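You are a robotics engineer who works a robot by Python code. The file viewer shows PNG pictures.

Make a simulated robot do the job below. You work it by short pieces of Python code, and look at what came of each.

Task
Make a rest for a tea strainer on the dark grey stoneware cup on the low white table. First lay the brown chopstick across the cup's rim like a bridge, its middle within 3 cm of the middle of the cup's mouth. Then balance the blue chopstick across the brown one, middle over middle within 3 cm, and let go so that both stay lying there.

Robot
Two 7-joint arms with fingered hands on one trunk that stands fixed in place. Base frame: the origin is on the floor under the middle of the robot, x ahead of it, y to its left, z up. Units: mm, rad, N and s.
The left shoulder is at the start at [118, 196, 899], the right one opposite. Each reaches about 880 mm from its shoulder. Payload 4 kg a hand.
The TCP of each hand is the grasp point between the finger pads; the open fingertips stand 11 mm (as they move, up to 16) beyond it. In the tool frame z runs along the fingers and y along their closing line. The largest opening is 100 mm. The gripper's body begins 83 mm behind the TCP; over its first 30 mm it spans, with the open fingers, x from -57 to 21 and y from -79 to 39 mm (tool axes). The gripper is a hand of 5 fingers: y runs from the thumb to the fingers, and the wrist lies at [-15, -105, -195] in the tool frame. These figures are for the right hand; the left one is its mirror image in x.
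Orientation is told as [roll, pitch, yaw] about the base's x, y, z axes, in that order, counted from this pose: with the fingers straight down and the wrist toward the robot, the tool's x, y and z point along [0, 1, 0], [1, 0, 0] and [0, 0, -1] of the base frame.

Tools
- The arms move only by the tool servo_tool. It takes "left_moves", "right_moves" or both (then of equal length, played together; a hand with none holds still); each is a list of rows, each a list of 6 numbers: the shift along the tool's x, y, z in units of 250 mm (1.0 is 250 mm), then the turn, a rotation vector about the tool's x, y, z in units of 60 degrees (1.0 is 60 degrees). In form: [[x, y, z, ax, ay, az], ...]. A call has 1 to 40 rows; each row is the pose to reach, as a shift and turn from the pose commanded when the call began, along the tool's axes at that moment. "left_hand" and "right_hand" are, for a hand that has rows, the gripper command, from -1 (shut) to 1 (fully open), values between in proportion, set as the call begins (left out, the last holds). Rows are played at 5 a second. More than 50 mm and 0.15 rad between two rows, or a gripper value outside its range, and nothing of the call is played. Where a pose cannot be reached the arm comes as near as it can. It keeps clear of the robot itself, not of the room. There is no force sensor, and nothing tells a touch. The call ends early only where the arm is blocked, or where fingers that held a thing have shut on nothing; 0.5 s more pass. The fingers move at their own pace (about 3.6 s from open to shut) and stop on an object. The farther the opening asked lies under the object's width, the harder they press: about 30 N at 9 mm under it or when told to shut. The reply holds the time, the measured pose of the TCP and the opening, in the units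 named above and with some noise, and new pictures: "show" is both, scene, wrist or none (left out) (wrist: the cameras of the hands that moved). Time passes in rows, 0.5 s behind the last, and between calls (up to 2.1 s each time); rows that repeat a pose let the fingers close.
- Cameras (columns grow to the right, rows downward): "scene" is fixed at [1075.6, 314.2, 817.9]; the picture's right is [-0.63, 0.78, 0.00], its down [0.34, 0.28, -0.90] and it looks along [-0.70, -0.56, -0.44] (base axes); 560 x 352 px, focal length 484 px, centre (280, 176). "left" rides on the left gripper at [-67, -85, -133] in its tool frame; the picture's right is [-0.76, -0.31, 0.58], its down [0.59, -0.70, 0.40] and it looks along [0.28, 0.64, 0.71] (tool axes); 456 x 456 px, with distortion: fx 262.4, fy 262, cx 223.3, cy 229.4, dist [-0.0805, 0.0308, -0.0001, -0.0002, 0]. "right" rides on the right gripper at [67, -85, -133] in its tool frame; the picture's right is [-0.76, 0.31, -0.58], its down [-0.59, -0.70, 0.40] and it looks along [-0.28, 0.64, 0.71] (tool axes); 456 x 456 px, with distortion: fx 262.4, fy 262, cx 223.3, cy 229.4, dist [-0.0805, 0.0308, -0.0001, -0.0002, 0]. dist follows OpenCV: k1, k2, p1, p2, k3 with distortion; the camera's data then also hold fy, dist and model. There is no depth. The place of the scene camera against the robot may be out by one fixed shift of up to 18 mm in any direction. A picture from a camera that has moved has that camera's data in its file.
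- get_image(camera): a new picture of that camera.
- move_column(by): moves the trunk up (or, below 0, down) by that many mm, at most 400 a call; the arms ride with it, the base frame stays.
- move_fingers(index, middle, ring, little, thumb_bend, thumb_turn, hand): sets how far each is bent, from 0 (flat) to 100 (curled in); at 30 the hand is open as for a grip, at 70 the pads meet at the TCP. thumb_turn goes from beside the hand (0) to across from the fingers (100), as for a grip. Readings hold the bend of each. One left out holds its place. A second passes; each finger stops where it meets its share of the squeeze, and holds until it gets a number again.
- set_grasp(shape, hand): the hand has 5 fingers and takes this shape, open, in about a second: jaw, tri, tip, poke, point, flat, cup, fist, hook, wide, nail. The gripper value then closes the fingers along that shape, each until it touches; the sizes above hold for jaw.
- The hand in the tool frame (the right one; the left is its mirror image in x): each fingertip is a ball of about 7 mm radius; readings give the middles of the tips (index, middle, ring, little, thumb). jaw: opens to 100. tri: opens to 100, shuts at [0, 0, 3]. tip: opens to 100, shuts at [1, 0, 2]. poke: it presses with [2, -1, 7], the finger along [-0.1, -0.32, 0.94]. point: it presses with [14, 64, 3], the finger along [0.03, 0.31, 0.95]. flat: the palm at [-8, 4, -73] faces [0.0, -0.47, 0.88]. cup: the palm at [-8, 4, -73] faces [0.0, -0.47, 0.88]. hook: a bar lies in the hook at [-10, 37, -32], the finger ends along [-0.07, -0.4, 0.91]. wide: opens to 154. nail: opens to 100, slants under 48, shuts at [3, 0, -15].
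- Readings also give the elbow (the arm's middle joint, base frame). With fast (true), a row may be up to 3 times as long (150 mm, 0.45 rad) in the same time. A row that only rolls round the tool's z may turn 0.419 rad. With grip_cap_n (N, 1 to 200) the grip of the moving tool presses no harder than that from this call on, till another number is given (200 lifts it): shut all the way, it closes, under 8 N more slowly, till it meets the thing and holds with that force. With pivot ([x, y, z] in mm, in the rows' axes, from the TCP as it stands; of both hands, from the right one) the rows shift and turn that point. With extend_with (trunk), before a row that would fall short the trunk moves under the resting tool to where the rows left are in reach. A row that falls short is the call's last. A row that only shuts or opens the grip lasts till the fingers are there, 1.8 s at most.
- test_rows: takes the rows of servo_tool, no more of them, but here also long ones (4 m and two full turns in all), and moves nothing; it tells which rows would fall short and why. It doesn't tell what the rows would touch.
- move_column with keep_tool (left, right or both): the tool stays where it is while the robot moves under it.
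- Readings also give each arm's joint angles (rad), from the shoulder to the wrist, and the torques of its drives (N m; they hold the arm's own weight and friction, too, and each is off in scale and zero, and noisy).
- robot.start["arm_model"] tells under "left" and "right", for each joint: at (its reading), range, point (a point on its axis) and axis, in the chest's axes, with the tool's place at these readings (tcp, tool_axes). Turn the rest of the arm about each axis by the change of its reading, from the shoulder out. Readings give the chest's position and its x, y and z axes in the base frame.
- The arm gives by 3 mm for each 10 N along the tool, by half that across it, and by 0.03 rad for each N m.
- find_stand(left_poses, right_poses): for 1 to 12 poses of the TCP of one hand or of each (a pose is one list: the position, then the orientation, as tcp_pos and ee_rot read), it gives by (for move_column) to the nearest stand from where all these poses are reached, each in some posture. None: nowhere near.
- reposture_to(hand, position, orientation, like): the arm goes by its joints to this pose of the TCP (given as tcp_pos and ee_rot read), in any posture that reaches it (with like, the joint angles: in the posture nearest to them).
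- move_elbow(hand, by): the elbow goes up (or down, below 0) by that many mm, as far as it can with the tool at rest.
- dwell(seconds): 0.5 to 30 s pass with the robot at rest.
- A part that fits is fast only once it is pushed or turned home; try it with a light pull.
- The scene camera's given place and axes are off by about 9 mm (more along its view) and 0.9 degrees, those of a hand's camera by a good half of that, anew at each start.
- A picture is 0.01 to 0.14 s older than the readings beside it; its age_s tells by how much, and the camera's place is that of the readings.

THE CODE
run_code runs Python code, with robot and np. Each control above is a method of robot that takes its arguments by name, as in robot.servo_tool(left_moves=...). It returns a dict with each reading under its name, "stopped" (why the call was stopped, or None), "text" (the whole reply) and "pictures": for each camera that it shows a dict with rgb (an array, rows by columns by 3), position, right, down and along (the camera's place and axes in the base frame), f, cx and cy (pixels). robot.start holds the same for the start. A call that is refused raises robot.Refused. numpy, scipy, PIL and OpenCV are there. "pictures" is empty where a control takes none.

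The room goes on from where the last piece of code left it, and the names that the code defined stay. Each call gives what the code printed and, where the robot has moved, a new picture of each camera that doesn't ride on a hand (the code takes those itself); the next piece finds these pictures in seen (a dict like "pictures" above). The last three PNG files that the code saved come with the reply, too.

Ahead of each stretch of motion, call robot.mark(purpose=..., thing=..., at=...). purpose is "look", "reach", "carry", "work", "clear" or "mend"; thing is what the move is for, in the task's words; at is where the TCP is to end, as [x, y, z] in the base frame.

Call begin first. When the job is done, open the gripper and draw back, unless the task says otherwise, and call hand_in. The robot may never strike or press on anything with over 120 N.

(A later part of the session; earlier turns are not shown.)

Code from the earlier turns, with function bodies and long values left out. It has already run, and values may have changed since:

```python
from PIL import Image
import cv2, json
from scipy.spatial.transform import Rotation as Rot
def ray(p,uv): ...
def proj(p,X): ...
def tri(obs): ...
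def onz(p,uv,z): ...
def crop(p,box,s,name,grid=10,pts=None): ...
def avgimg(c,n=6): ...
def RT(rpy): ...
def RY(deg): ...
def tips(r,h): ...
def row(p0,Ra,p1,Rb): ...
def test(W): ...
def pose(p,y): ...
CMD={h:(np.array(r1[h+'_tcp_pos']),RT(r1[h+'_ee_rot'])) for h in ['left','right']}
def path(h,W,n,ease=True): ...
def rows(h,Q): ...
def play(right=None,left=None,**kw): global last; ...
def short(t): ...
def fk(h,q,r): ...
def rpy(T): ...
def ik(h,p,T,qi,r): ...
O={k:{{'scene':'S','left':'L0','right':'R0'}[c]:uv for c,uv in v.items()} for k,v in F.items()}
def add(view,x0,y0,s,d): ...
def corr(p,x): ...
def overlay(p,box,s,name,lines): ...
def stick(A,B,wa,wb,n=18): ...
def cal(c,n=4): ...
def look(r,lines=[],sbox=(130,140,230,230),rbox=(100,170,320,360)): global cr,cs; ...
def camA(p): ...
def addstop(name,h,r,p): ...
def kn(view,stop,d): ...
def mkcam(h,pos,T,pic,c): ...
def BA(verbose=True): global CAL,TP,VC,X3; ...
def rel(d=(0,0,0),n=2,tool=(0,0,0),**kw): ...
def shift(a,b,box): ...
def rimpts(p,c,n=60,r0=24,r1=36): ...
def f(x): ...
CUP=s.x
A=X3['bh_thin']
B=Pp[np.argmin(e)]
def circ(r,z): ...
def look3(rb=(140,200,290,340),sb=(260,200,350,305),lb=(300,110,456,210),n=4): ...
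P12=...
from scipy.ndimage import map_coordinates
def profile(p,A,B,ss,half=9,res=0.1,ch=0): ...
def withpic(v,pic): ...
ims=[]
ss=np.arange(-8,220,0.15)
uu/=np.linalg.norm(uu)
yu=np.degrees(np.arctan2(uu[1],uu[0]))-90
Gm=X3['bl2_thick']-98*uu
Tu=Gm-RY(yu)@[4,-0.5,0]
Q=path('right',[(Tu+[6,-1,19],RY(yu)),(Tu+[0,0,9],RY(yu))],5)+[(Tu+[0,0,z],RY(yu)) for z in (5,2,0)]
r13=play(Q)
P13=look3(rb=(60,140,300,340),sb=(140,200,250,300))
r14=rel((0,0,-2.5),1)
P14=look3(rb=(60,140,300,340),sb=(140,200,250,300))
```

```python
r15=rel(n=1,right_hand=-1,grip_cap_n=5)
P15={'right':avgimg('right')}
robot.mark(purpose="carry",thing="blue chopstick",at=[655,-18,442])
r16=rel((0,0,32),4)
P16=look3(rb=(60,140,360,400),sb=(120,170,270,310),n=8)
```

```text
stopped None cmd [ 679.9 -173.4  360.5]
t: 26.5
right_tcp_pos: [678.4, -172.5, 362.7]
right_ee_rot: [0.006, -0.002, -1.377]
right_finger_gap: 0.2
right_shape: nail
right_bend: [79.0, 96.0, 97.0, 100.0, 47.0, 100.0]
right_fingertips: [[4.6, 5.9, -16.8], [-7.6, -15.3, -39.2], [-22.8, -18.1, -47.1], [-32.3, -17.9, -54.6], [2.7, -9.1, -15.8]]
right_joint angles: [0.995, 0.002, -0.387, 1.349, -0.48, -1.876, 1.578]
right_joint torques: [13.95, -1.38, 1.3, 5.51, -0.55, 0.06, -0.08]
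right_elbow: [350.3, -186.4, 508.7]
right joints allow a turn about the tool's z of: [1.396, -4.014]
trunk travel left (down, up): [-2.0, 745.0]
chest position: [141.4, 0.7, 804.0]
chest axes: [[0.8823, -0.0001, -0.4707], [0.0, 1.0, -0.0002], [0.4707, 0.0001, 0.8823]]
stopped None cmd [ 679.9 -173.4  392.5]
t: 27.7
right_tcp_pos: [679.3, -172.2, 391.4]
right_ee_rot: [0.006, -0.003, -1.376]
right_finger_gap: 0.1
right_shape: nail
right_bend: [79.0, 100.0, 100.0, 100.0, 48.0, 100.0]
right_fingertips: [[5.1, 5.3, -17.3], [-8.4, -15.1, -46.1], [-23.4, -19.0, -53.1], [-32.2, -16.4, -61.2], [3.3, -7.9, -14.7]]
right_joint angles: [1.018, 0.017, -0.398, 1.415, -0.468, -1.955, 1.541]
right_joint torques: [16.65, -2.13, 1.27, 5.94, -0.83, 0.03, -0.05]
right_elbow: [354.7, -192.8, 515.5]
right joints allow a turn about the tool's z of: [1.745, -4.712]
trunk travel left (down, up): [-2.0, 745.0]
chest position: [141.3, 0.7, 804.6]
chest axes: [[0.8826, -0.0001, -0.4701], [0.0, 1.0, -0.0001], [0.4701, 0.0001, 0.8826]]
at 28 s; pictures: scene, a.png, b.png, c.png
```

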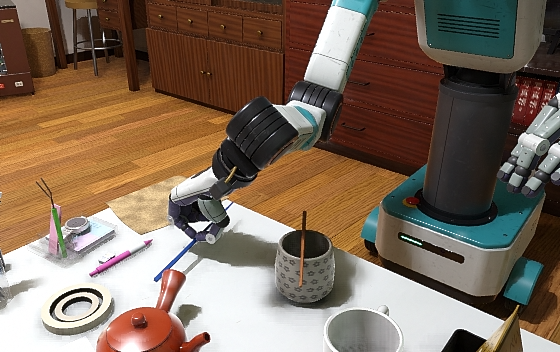

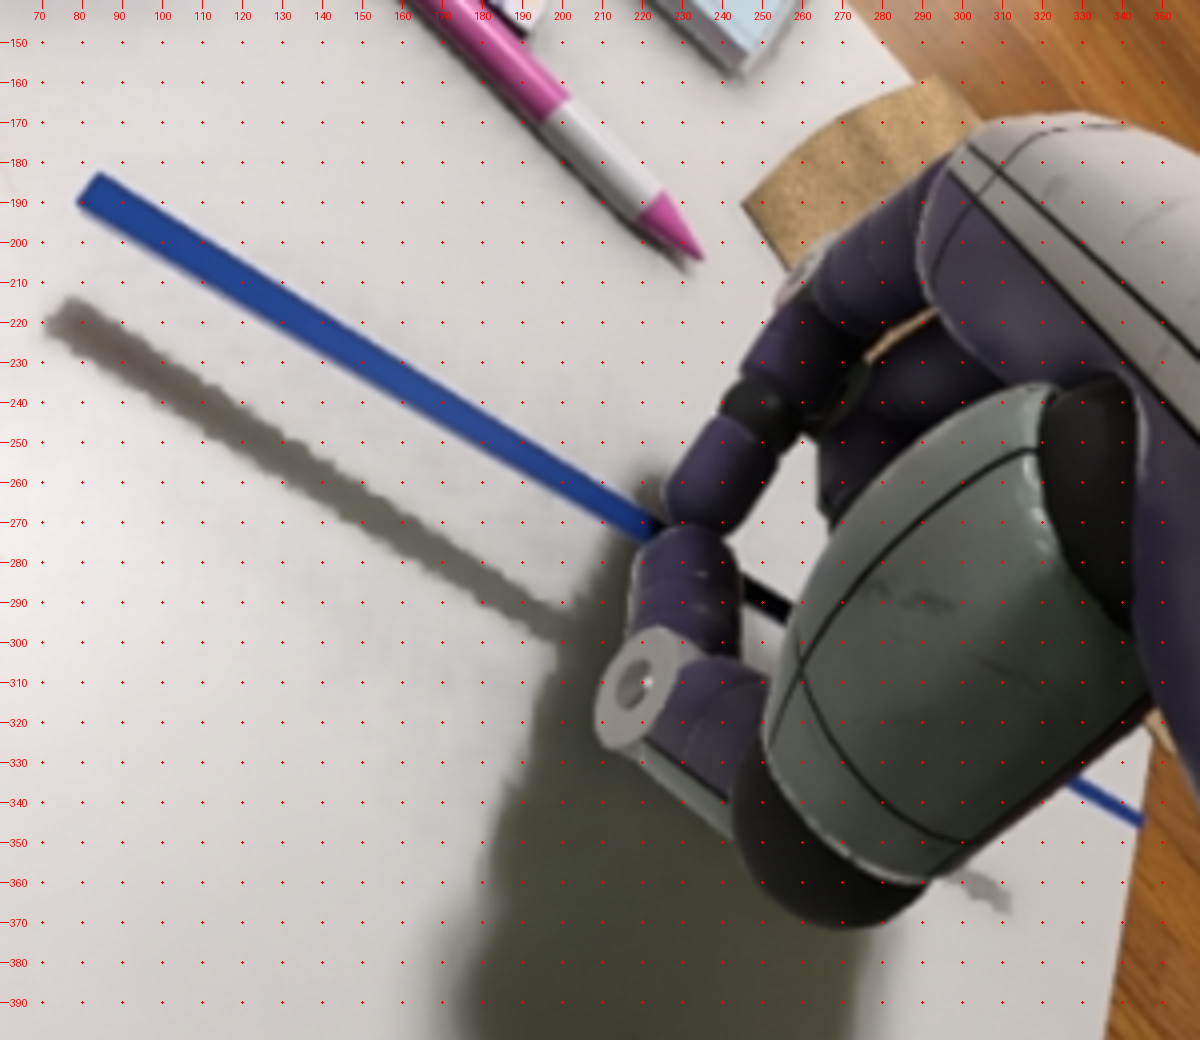

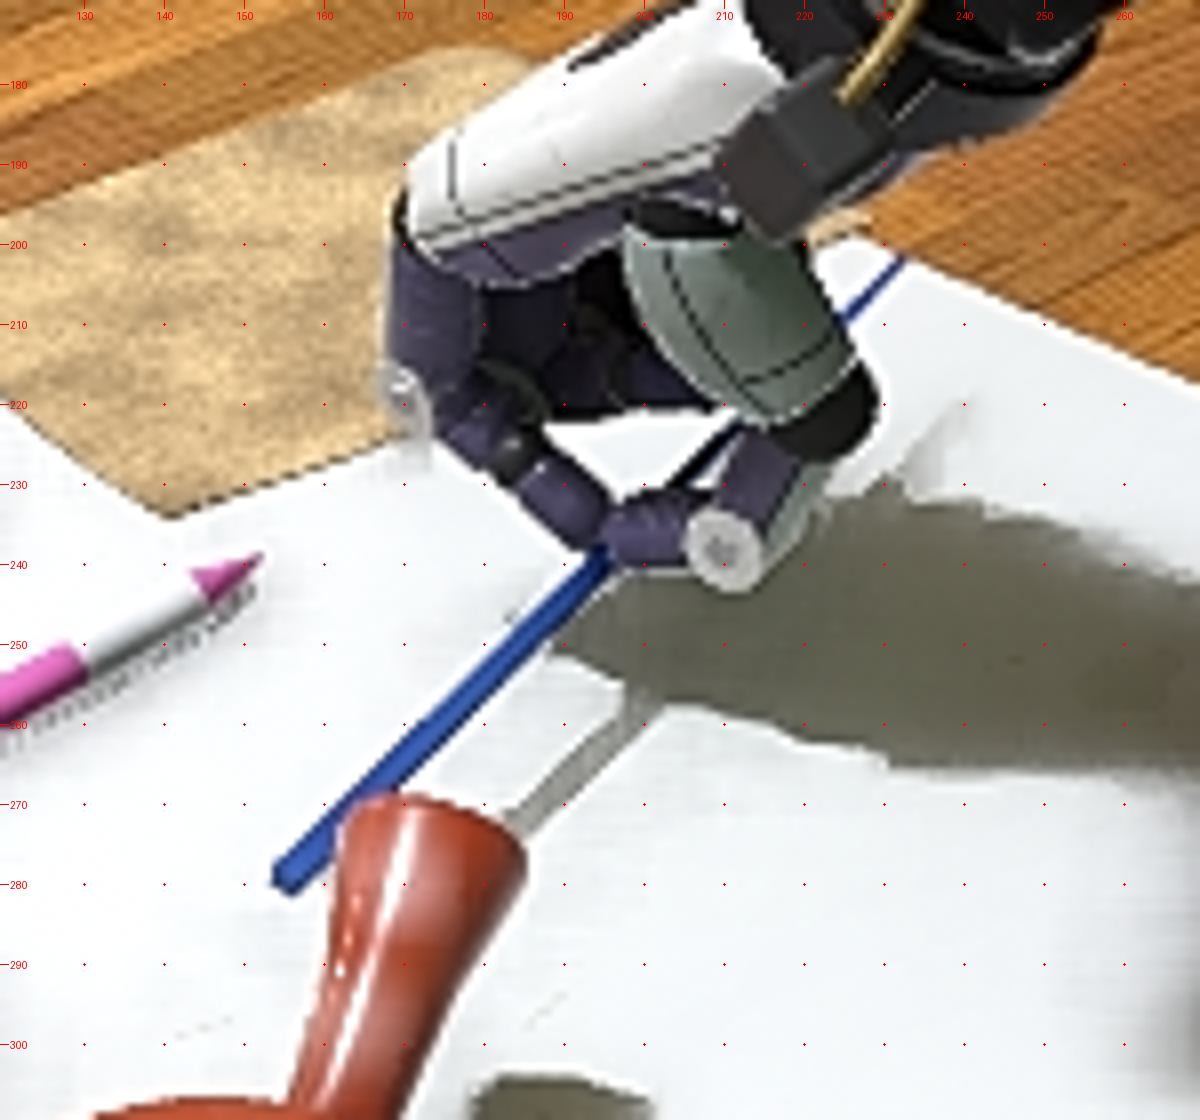

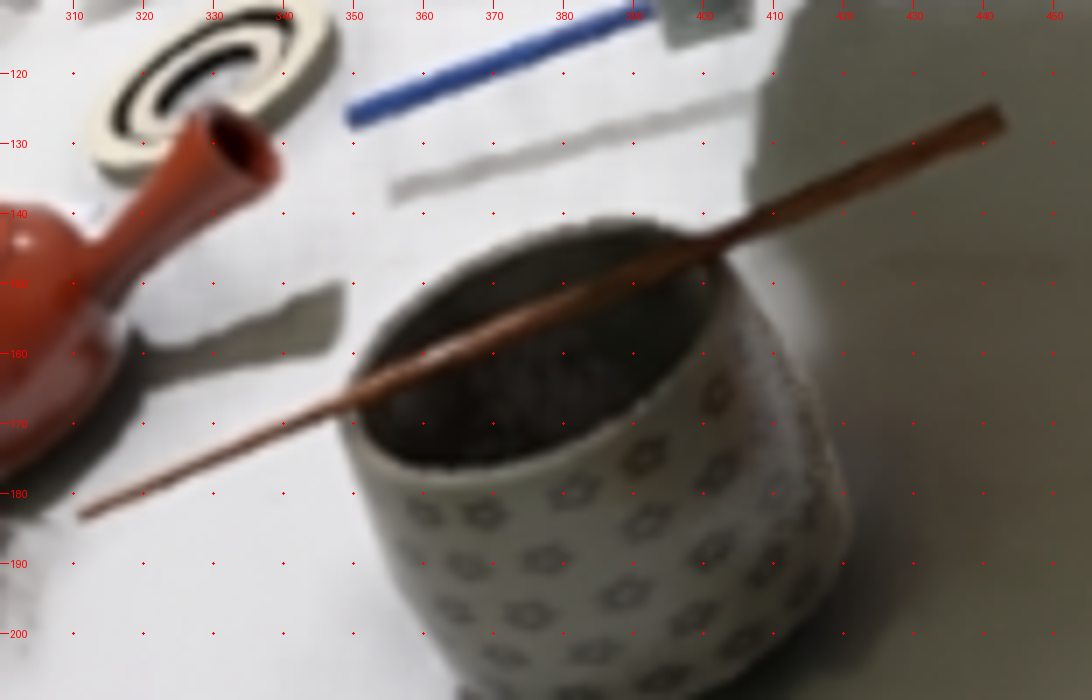

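```python
addstop('R16','right',r16,P16['right']);addstop('R13','right',r13,P13['right'])
O['bl2_thick']['R13']=(89.3,173.3);O['pen_tip']['R13']=(256.3,188.6);O['pen_tip']['R16']=(235.3,204.2)
O['bl3_thick']={'R16':(81.6,186.2),'S':(154.6,279.8),'L2':(349.2,126.6)}
O['bl3_thin']={'R16':(344.8,345),'S':(232.6,201.8)}
BA(False)
p,T=TP['R16'];At,Bt=T.T@(X3['bl3_thick']-p),T.T@(X3['bl3_thin']-p);print(At,Bt,np.linalg.norm(At-Bt))
def widths(p,A,B,sl,gam=1.0,ch=0):
    out=[]
    for s in sl:
        im,fc=profile(p,A,B,np.arange(s-2,s+2.01,0.2),half=7,res=0.05)
        v=((im[...,ch]/255)**gam).mean(0);t=np.arange(len(v))*0.05-7
        lo=np.median(v[abs(t-t[np.argmin(np.convolve(v,np.ones(21),'same')+1e3*(abs(t)>3))])<0.5])
        i=np.argmin(v+1e3*(abs(t)>3))
        b0,b1=v[:30].mean(),v[-30:].mean()
        w0=((b0-v[30:i])/(b0-lo)).sum()*0.05;w1=((b1-v[i:-30])/(b1-lo)).sum()*0.05
        out.append((s,w0+w1,t[i]+(w1-w0)/2,lo,b0,b1))
    return np.array(out)
for gam in (1,2.2):
    print(widths(VC['R16'],X3['bl3_thick'],X3['bl3_thin'],list(range(5,84,6))+[117,120,191,195,199,203],gam).round(3))
im,_=profile(VC['R16'],X3['bl3_thick'],X3['bl3_thin'],ss,half=8)
im2,_=profile(VC['R13'],X3['bl2_thick'],X3['bl2_thin'],ss,half=8)
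im3,_=profile(VC['R3'],X3['brown_thick'],X3['brown_thin'],ss,half=8)
im4,_=profile(VC['R8'],B,A,ss,half=8)
im5,_=profile(VC['R11'],X3['br2_thick'],X3['br2_thin'],ss,half=8)
im6,_=profile(VC['R2'],X3['brown_thick'],X3['brown_thin'],ss,half=8)
Image.fromarray(np.vstack([i.transpose(1,0,2)[::-1] for i in (im,im2,im3,im4,im5,im6)]).clip(0,255).astype(np.uint8)).save('a.png')
```

```text
scene [-10.5684   1.5071  -2.0726  -0.0075   0.008   -0.0069]
left [-3.1392  0.314   1.518  -0.0105  0.0069 -0.0024]
right [ 0.1599 -1.6049 -3.9657  0.0004 -0.0012  0.0029]
blue_thin [ 629.6 -200.6  372.8] [0.7 0.6 0.8] {'S': 0.3, 'L0': 0.3, 'R0': 0.1, 'R1': 0.5, 'L1': 0.1, 'L2': 0.5}
blue_thick [ 836.  -160.   374.6] [0.9 0.8 1. ] {'S': 0.4, 'L0': 0.3, 'R0': 0.5, 'R1': 0.3, 'L1': 0.3}
brown_thin [ 641.1 -300.9  374.1] [0.6 0.6 0.9] {'S': 0.2, 'L0': 0.1, 'R0': 0.5, 'R1': 0.3, 'L1': 0.1, 'R2': 0.1, 'R3': 0.1}
brown_thick [ 503.3 -401.8  375.9] [1.  1.  1.3] {'S': 0.5, 'R0': 0.8, 'R1': 0.5}
cup [638.9   0.1 444.2] [0.7 0.6 0.7] {'S': 0.1, 'L0': 0.1, 'L1': 0.3, 'L2': 0.2}
bl2_thick [ 779.7 -153.3  374.2] [0.6 0.8 1.1] {'R12': 0.2, 'S': 0.1, 'L2': 0.3, 'R13': 0.1}
br2_thin [717.4  49.6 448.1] [0.7 0.7 0.9] {'R11': 0.1, 'S': 0.2, 'L2': 0.1}
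br2_thick [576.4 -47.1 449. ] [0.7 0.9 0.8] {'S': 0.0, 'L2': 0.0}
bl2_thin [ 572.7 -194.1  373. ] [3.2 2.2 2.6] {'R12': 0.0, 'S': 0.1}
bl3_thick [ 778.3 -149.4  394. ] [0.7 0.9 1.1] {'R16': 0.1, 'S': 0.1, 'L2': 0.1}
bl3_thin [ 575.6 -196.1  409.4] [7.3 6.3 5.9] {'R16': 0.1, 'S': 0.2}
{'R11': [638.3, -2.1, 437.0], 'R16': [678.6, -172.6, 392.6], 'R13': [679.0, -172.4, 364.4]}
[102.36458886  -3.36002538  -1.03137233] [-105.50956131    3.24724161  -17.32424278] 208.61633664674187
[[  5.      5.772  -0.302   0.134   0.867   0.867]
 [ 11.      5.67   -0.301   0.133   0.852   0.864]
 [ 17.      5.608  -0.287   0.138   0.847   0.858]
 [ 23.      5.559  -0.268   0.142   0.844   0.851]
 [ 29.      5.463  -0.291   0.148   0.843   0.838]
 [ 35.      5.46   -0.277   0.16    0.83    0.838]
 [ 41.      5.377  -0.264   0.166   0.821   0.827]
 [ 47.      5.296  -0.257   0.174   0.813   0.824]
 [ 53.      5.188  -0.274   0.18    0.812   0.821]
 [ 59.      5.069  -0.232   0.182   0.791   0.817]
 [ 65.      5.071  -0.262   0.182   0.792   0.812]
 [ 71.      4.881  -0.246   0.158   0.792   0.795]
 [ 77.      4.855  -0.253   0.14    0.763   0.779]
 [ 83.      4.687  -0.217   0.122   0.748   0.761]
 [117.      1.942   0.763   0.004   0.322   0.784]
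 [120.      3.465  -0.012   0.007   0.574   0.788]
 [191.    -33.961 -18.405   0.146   0.784   0.172]
 [195.      2.527  -0.178   0.132   0.784   0.746]
 [199.      2.786  -0.031   0.139   0.784   0.789]
 [203.      2.665  -0.045   0.146   0.784   0.786]]
[[  5.      6.306  -0.343   0.012   0.73    0.73 ]
 [ 11.      6.185  -0.34    0.012   0.703   0.725]
 [ 17.      6.129  -0.308   0.013   0.694   0.715]
 [ 23.      6.08   -0.284   0.014   0.689   0.7  ]
 [ 29.      5.957  -0.316   0.015   0.686   0.679]
 [ 35.      5.962  -0.296   0.018   0.664   0.679]
 [ 41.      5.878  -0.274   0.019   0.648   0.659]
 [ 47.      5.781  -0.264   0.021   0.634   0.653]
 [ 53.      5.65   -0.285   0.023   0.632   0.647]
 [ 59.      5.495  -0.228   0.023   0.598   0.641]
 [ 65.      5.535  -0.261   0.024   0.599   0.633]
 [ 71.      5.341  -0.255   0.017   0.598   0.604]
 [ 77.      5.431  -0.267   0.013   0.551   0.578]
 [ 83.      5.251  -0.221   0.01    0.528   0.549]
 [117.      1.735   1.183   0.      0.126   0.585]
 [120.      3.654   0.215   0.      0.296   0.592]
 [191.    -22.939 -13.11    0.015   0.585   0.04 ]
 [195.      2.876  -0.273   0.012   0.586   0.533]
 [199.      3.292  -0.031   0.013   0.586   0.594]
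 [203.      3.125  -0.067   0.015   0.586   0.59 ]]
at 28 s; pictures: a.png
```

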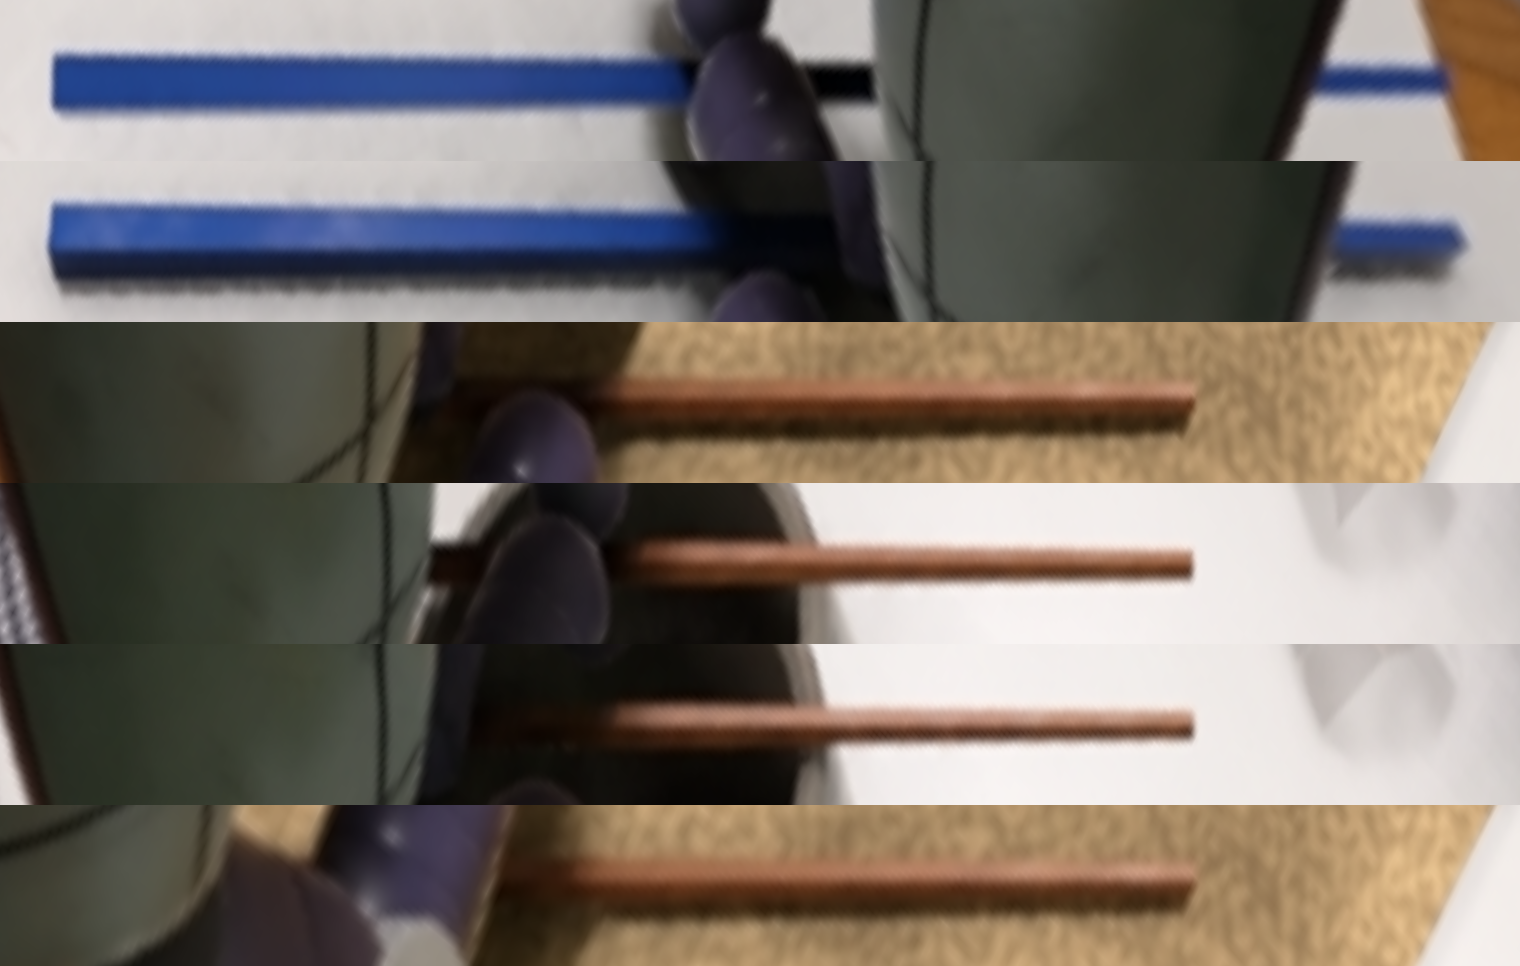

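```python
ZT=371.4
pairs=[(X3['bl3_thick'],onz(VC['R16'],(74,217.5),ZT)),
       (X3['bl3_thick']+(X3['bl3_thin']-X3['bl3_thick'])*210.5/208.6,onz(VC['R16'],(312.5,366.5),ZT)),
       (X3['handle'],onz(VC['R8'],(192,173),ZT)),
       (np.array([CUP[0],CUP[1],445]),None)]
for a,b in pairs[:3]: print(a.round(1),b.round(1),((b-a)[:2]/(a[2]-ZT)).round(3))
def top(p,x0,x1,y0,y1,res,z=ZT):
    xs=np.arange(x0,x1,res);ys=np.arange(y1,y0,-res);X,Y=np.meshgrid(xs,ys)
    uv=proj(p,np.c_[X.ravel(),Y.ravel(),0*X.ravel()+z]).reshape(*X.shape,2).astype(np.float32)
    return cv2.remap(p['rgb'],uv[...,0],uv[...,1],cv2.INTER_CUBIC)
crop(P13['right'],(300,310,380,380),14,'a.png')
crop(P12['right'],(280,355,360,425),14,'b.png')
ims=[]
for p,a,b in [(VC['R12'],'bl2_thick','bl2_thin'),(VC['R13'],'bl2_thick','bl2_thin'),(VC['R8'],'blue_thick','blue_thin'),(VC['R11'],'blue_thick','blue_thin'),(VC['L2'],'blue_thick','blue_thin'),(withpic('S',P12['scene']),'bl2_thick','bl2_thin')]:
    ims.append(profile(p,X3[a],X3[b],ss,half=10)[0].transpose(1,0,2)[::-1])
Image.fromarray(np.vstack(ims).clip(0,255).astype(np.uint8)).save('c.png')
```

```text
[ 778.3 -149.4  394. ] [ 772.7 -143.5  371.4] [-0.248  0.264]
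[ 573.8 -196.5  409.6] [ 562.5 -188.7  371.4] [-0.294  0.205]
[ 778.  -106.3  421.9] [767.5 -92.6 371.4] [-0.207  0.271]
at 28 s; pictures: a.png, b.png, c.png
```

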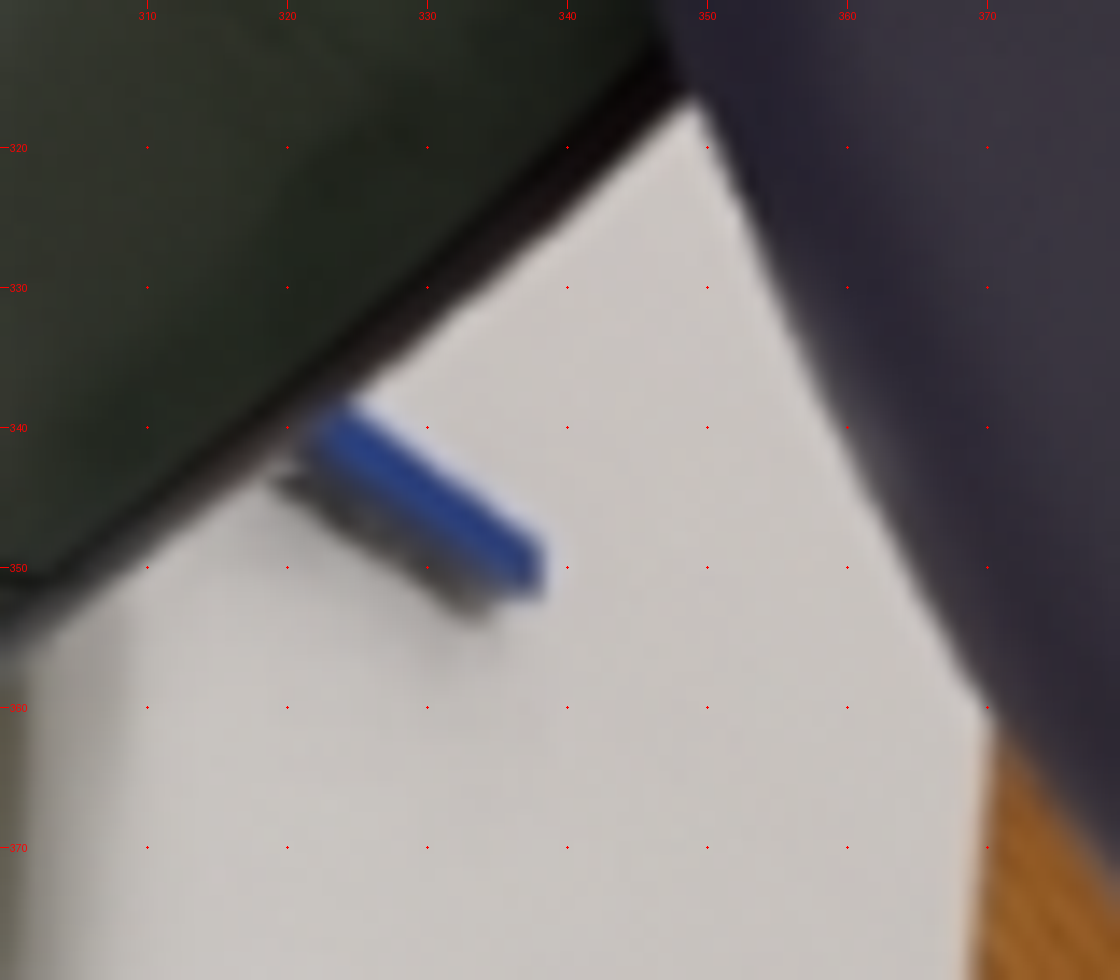

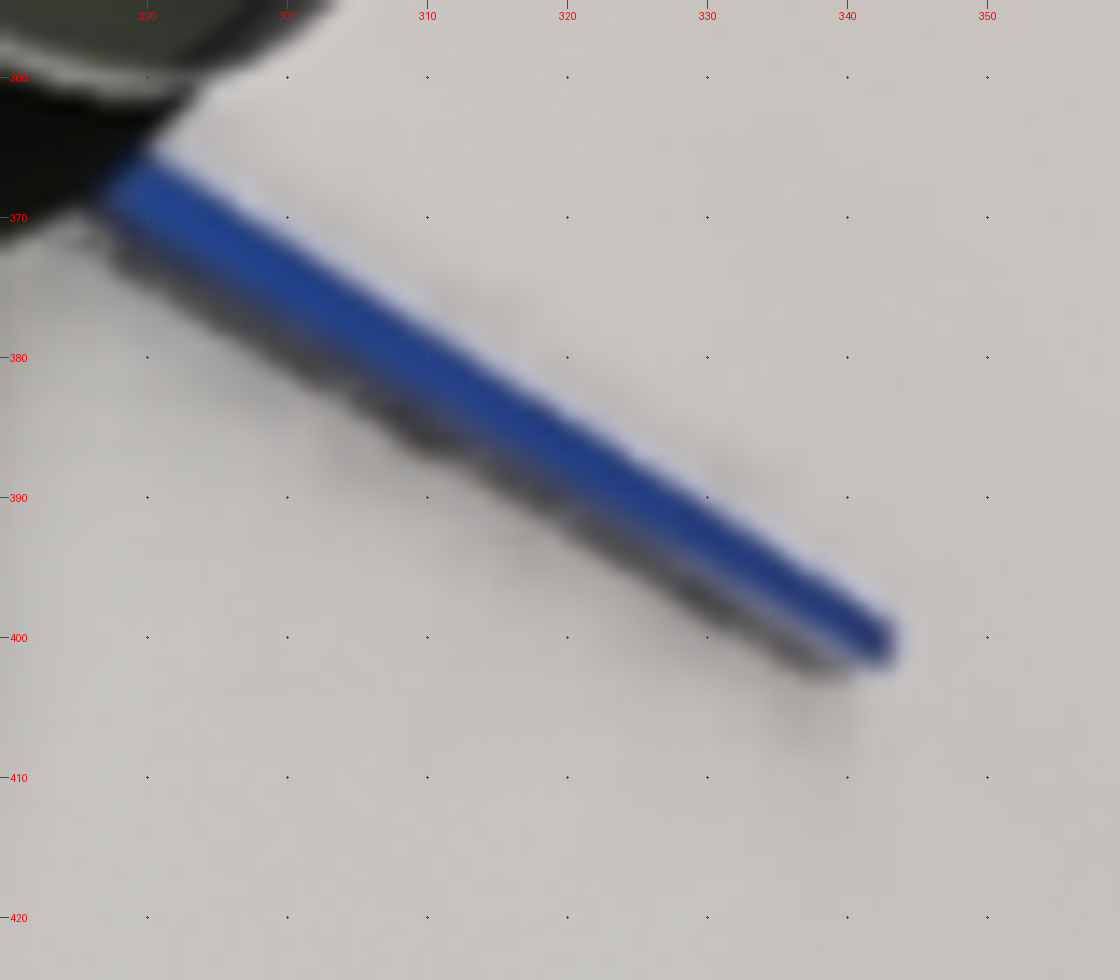

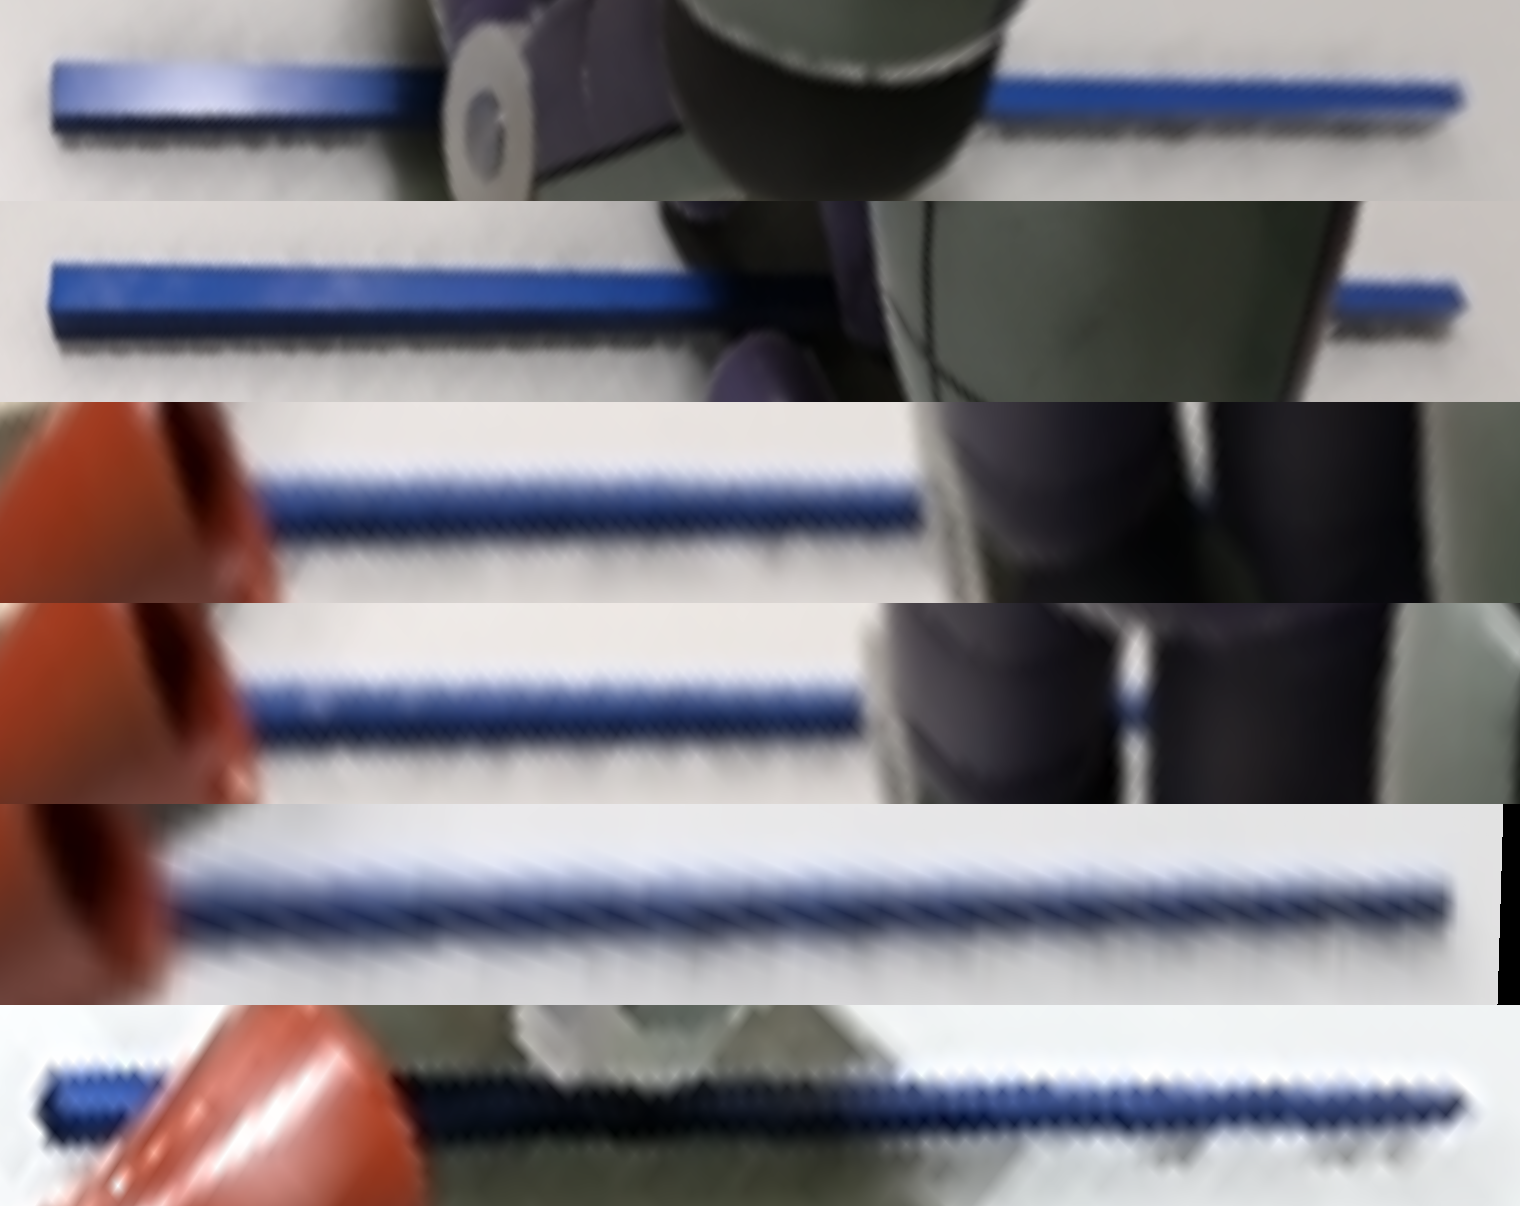

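```python
CMD['right']=(TP['R16'][0].copy(),TP['R16'][1].copy())
p,T=CMD['right']
o,d=ray(VC['R16'],O['bl3_thin']['R16']);ts=np.linspace(150,300,1501);Pp=o+np.outer(ts,d)
B3=Pp[np.argmin(abs(np.linalg.norm(Pp-X3['bl3_thick'],axis=1)-210.5))];Bt=T.T@(B3-p);print(At,Bt)
def align(u,u2):
    u=u/np.linalg.norm(u);u2=u2/np.linalg.norm(u2);ax=np.cross(u,u2)
    return Rot.from_rotvec(ax/np.linalg.norm(ax)*np.arctan2(np.linalg.norm(ax),u@u2)).as_matrix()
ubr=X3['br2_thin']-X3['br2_thick'];ubr[2]=0;ubr/=np.linalg.norm(ubr);ub2=np.cross([0,0,1],ubr)
T3=RY(33);T3=align(T3@(At-Bt),ub2)@T3
Mbr=(X3['br2_thin']+X3['br2_thick'])/2
Cx=Mbr-5*ubr
tgt=np.r_[Cx[:2],466]-T3@((At+Bt)/2)
Rz=lambda a:Rot.from_rotvec([0,0,np.radians(a)]).as_matrix()
Q=path('right',[([674,-165,440],Rz(-103)@T3),([660,-110,478],Rz(-65)@T3),([648,-35,476],Rz(-16)@T3),(tgt,T3)],24)
s=short(robot.test_rows(right_moves=rows('right',Q+[(tgt-[0,0,12],T3)])));print(tgt,rpy(T3),s)
print([(q+Rm@At).round().tolist() for q,Rm in Q[::2]])
if s.startswith('every'):
    robot.mark(purpose="carry",thing="blue chopstick",at=[float(tgt[0]),float(tgt[1]),float(tgt[2]-11)])
    r17=play(Q)
    P17=look3(rb=(60,130,360,410),sb=(210,190,400,310),n=10)
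```

```text
[102.36458886  -3.36002538  -1.03137233] [-107.43943342    4.24742007  -15.94293301]
[640.75015532   0.77891726 457.71483109] [0.07087581 0.0021742  0.56496035] every row is in reach
[[777.0, -145.0, 407.0], [771.0, -133.0, 442.0], [763.0, -113.0, 459.0], [749.0, -84.0, 473.0], [731.0, -50.0, 483.0], [708.0, -17.0, 486.0], [684.0, 10.0, 486.0], [659.0, 32.0, 486.0], [636.0, 49.0, 485.0], [616.0, 62.0, 484.0], [599.0, 74.0, 477.0], [587.0, 82.0, 469.0]]
stopped None cmd [640.8   0.8 457.7]
t: 33.0
right_tcp_pos: [640.1, 0.1, 458.1]
right_ee_rot: [0.071, 0.01, 0.565]
right_finger_gap: 0.1
right_shape: nail
right_bend: [79.0, 100.0, 100.0, 100.0, 48.0, 100.0]
right_fingertips: [[5.1, 5.3, -17.3], [-8.4, -15.1, -46.1], [-23.4, -19.0, -53.1], [-32.2, -16.4, -61.2], [3.3, -7.9, -14.7]]
right_joint angles: [1.035, 0.284, -0.642, 1.834, 0.529, -1.433, 0.239]
right_joint torques: [14.45, -0.3, 4.55, 5.82, 0.0, 0.62, 0.0]
right_elbow: [355.7, -274.6, 523.9]
right joints allow a turn about the tool's z of: [1.571, -3.142]
trunk travel left (down, up): [-2.0, 745.0]
chest position: [141.4, 0.7, 804.3]
chest axes: [[0.8824, 0.0, -0.4705], [0.0, 1.0, -0.0001], [0.4705, 0.0001, 0.8824]]
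at 33 s; pictures: scene, a.png, b.png, c.png
```

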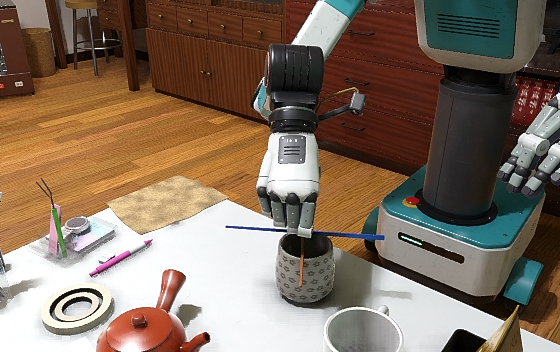

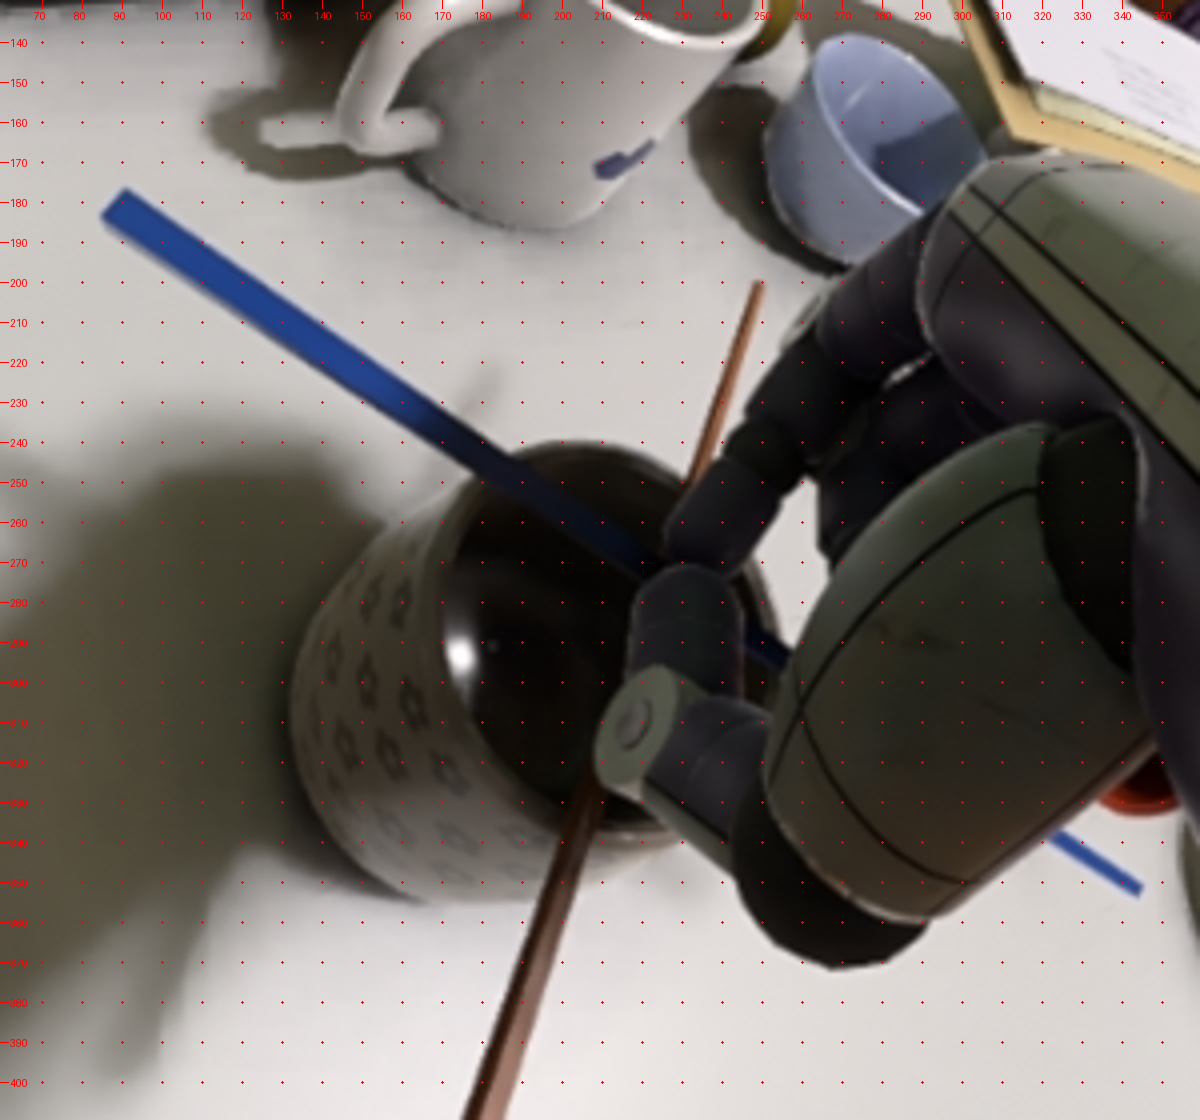

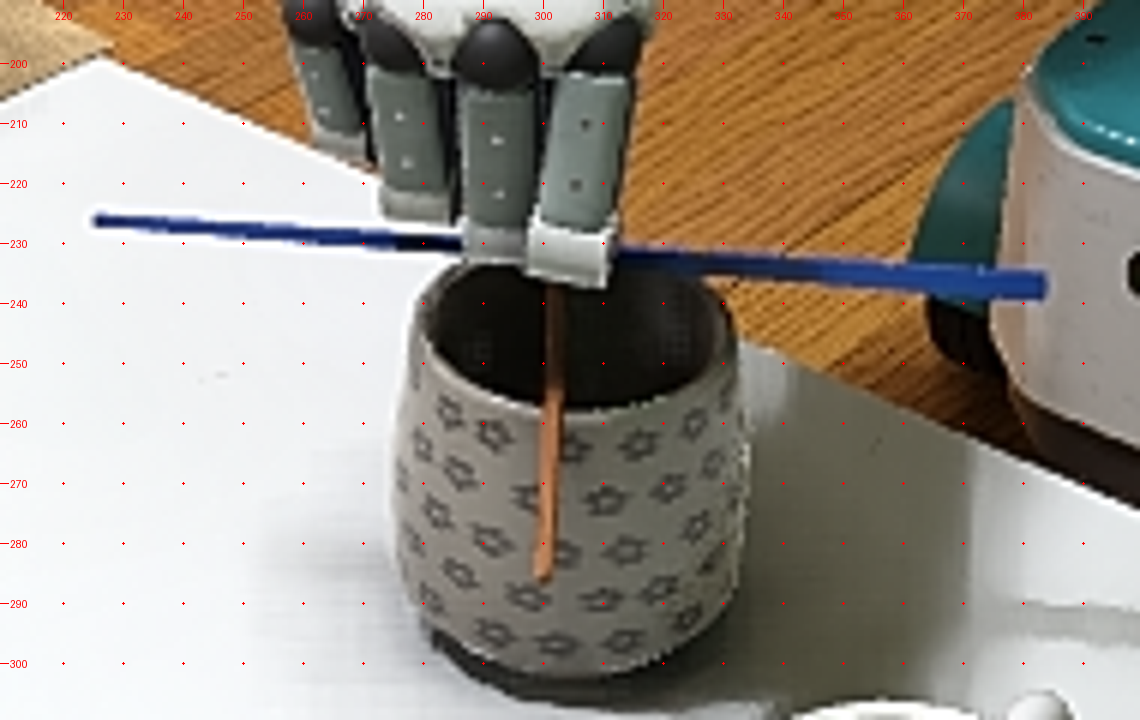

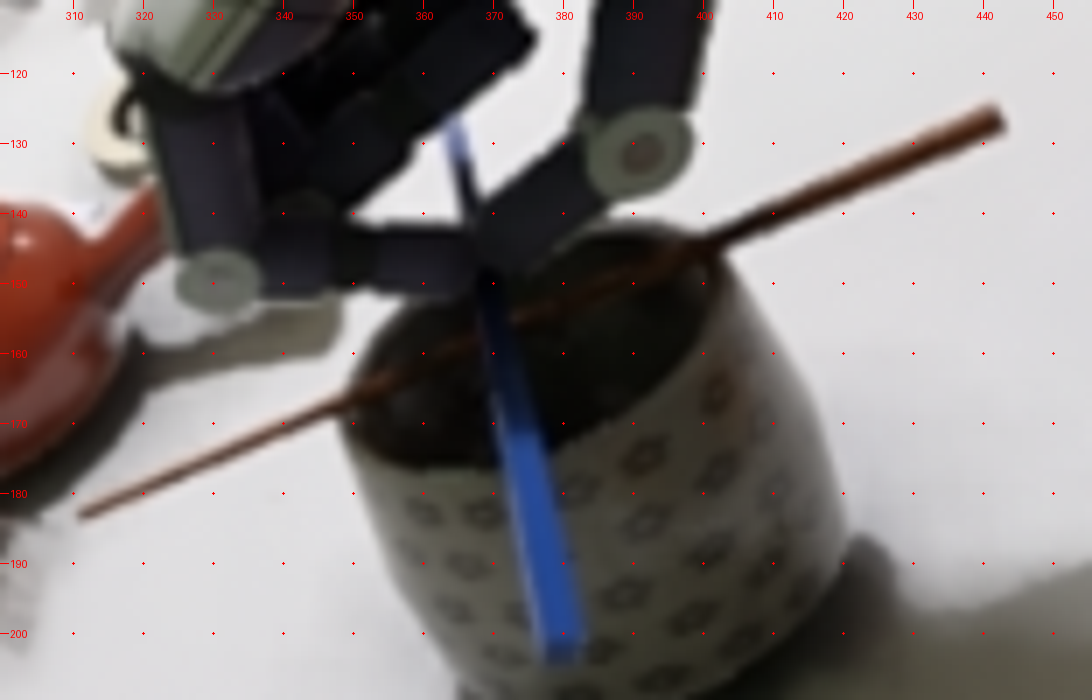

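```python
def mosaic(items,name,half=12,s=16):
    tiles=[]
    for p,(u,v) in items:
        u,v=int(round(u)),int(round(v));crop(p,(u-half,v-half,u+half,v+half),s,'/tmp/t.png',grid=5);tiles.append(np.array(Image.open('/tmp/t.png')))
    while len(tiles)%4: tiles.append(tiles[0]*0)
    Image.fromarray(np.vstack([np.hstack(tiles[i:i+4]) for i in range(0,len(tiles),4)])).save(name)
Rr,Ss,Ll=P17['right'],P17['scene'],P17['left']
addstop('R17','right',r17,Rr)
print(proj(corr(Rr,CAL['right']),X3['br2_thick']))
mosaic([(Rr,(88,180)),(Rr,(344,352)),(Rr,(249,200)),(Rr,proj(corr(Rr,CAL['right']),X3['br2_thick'])),(Ss,(384,237)),(Ss,(225,226)),(Ss,(300,286)),(P12['scene'],(304,211)),(Ll,(380,202)),(Ll,(364,127)),(Ll,(311,183)),(Ll,(442,126))],'a.png')
crop(Rr,(140,310,260,456),8,'b.png')
```

```text
[176.03869896 419.93780221]
at 33 s; pictures: t.png, a.png, b.png
```

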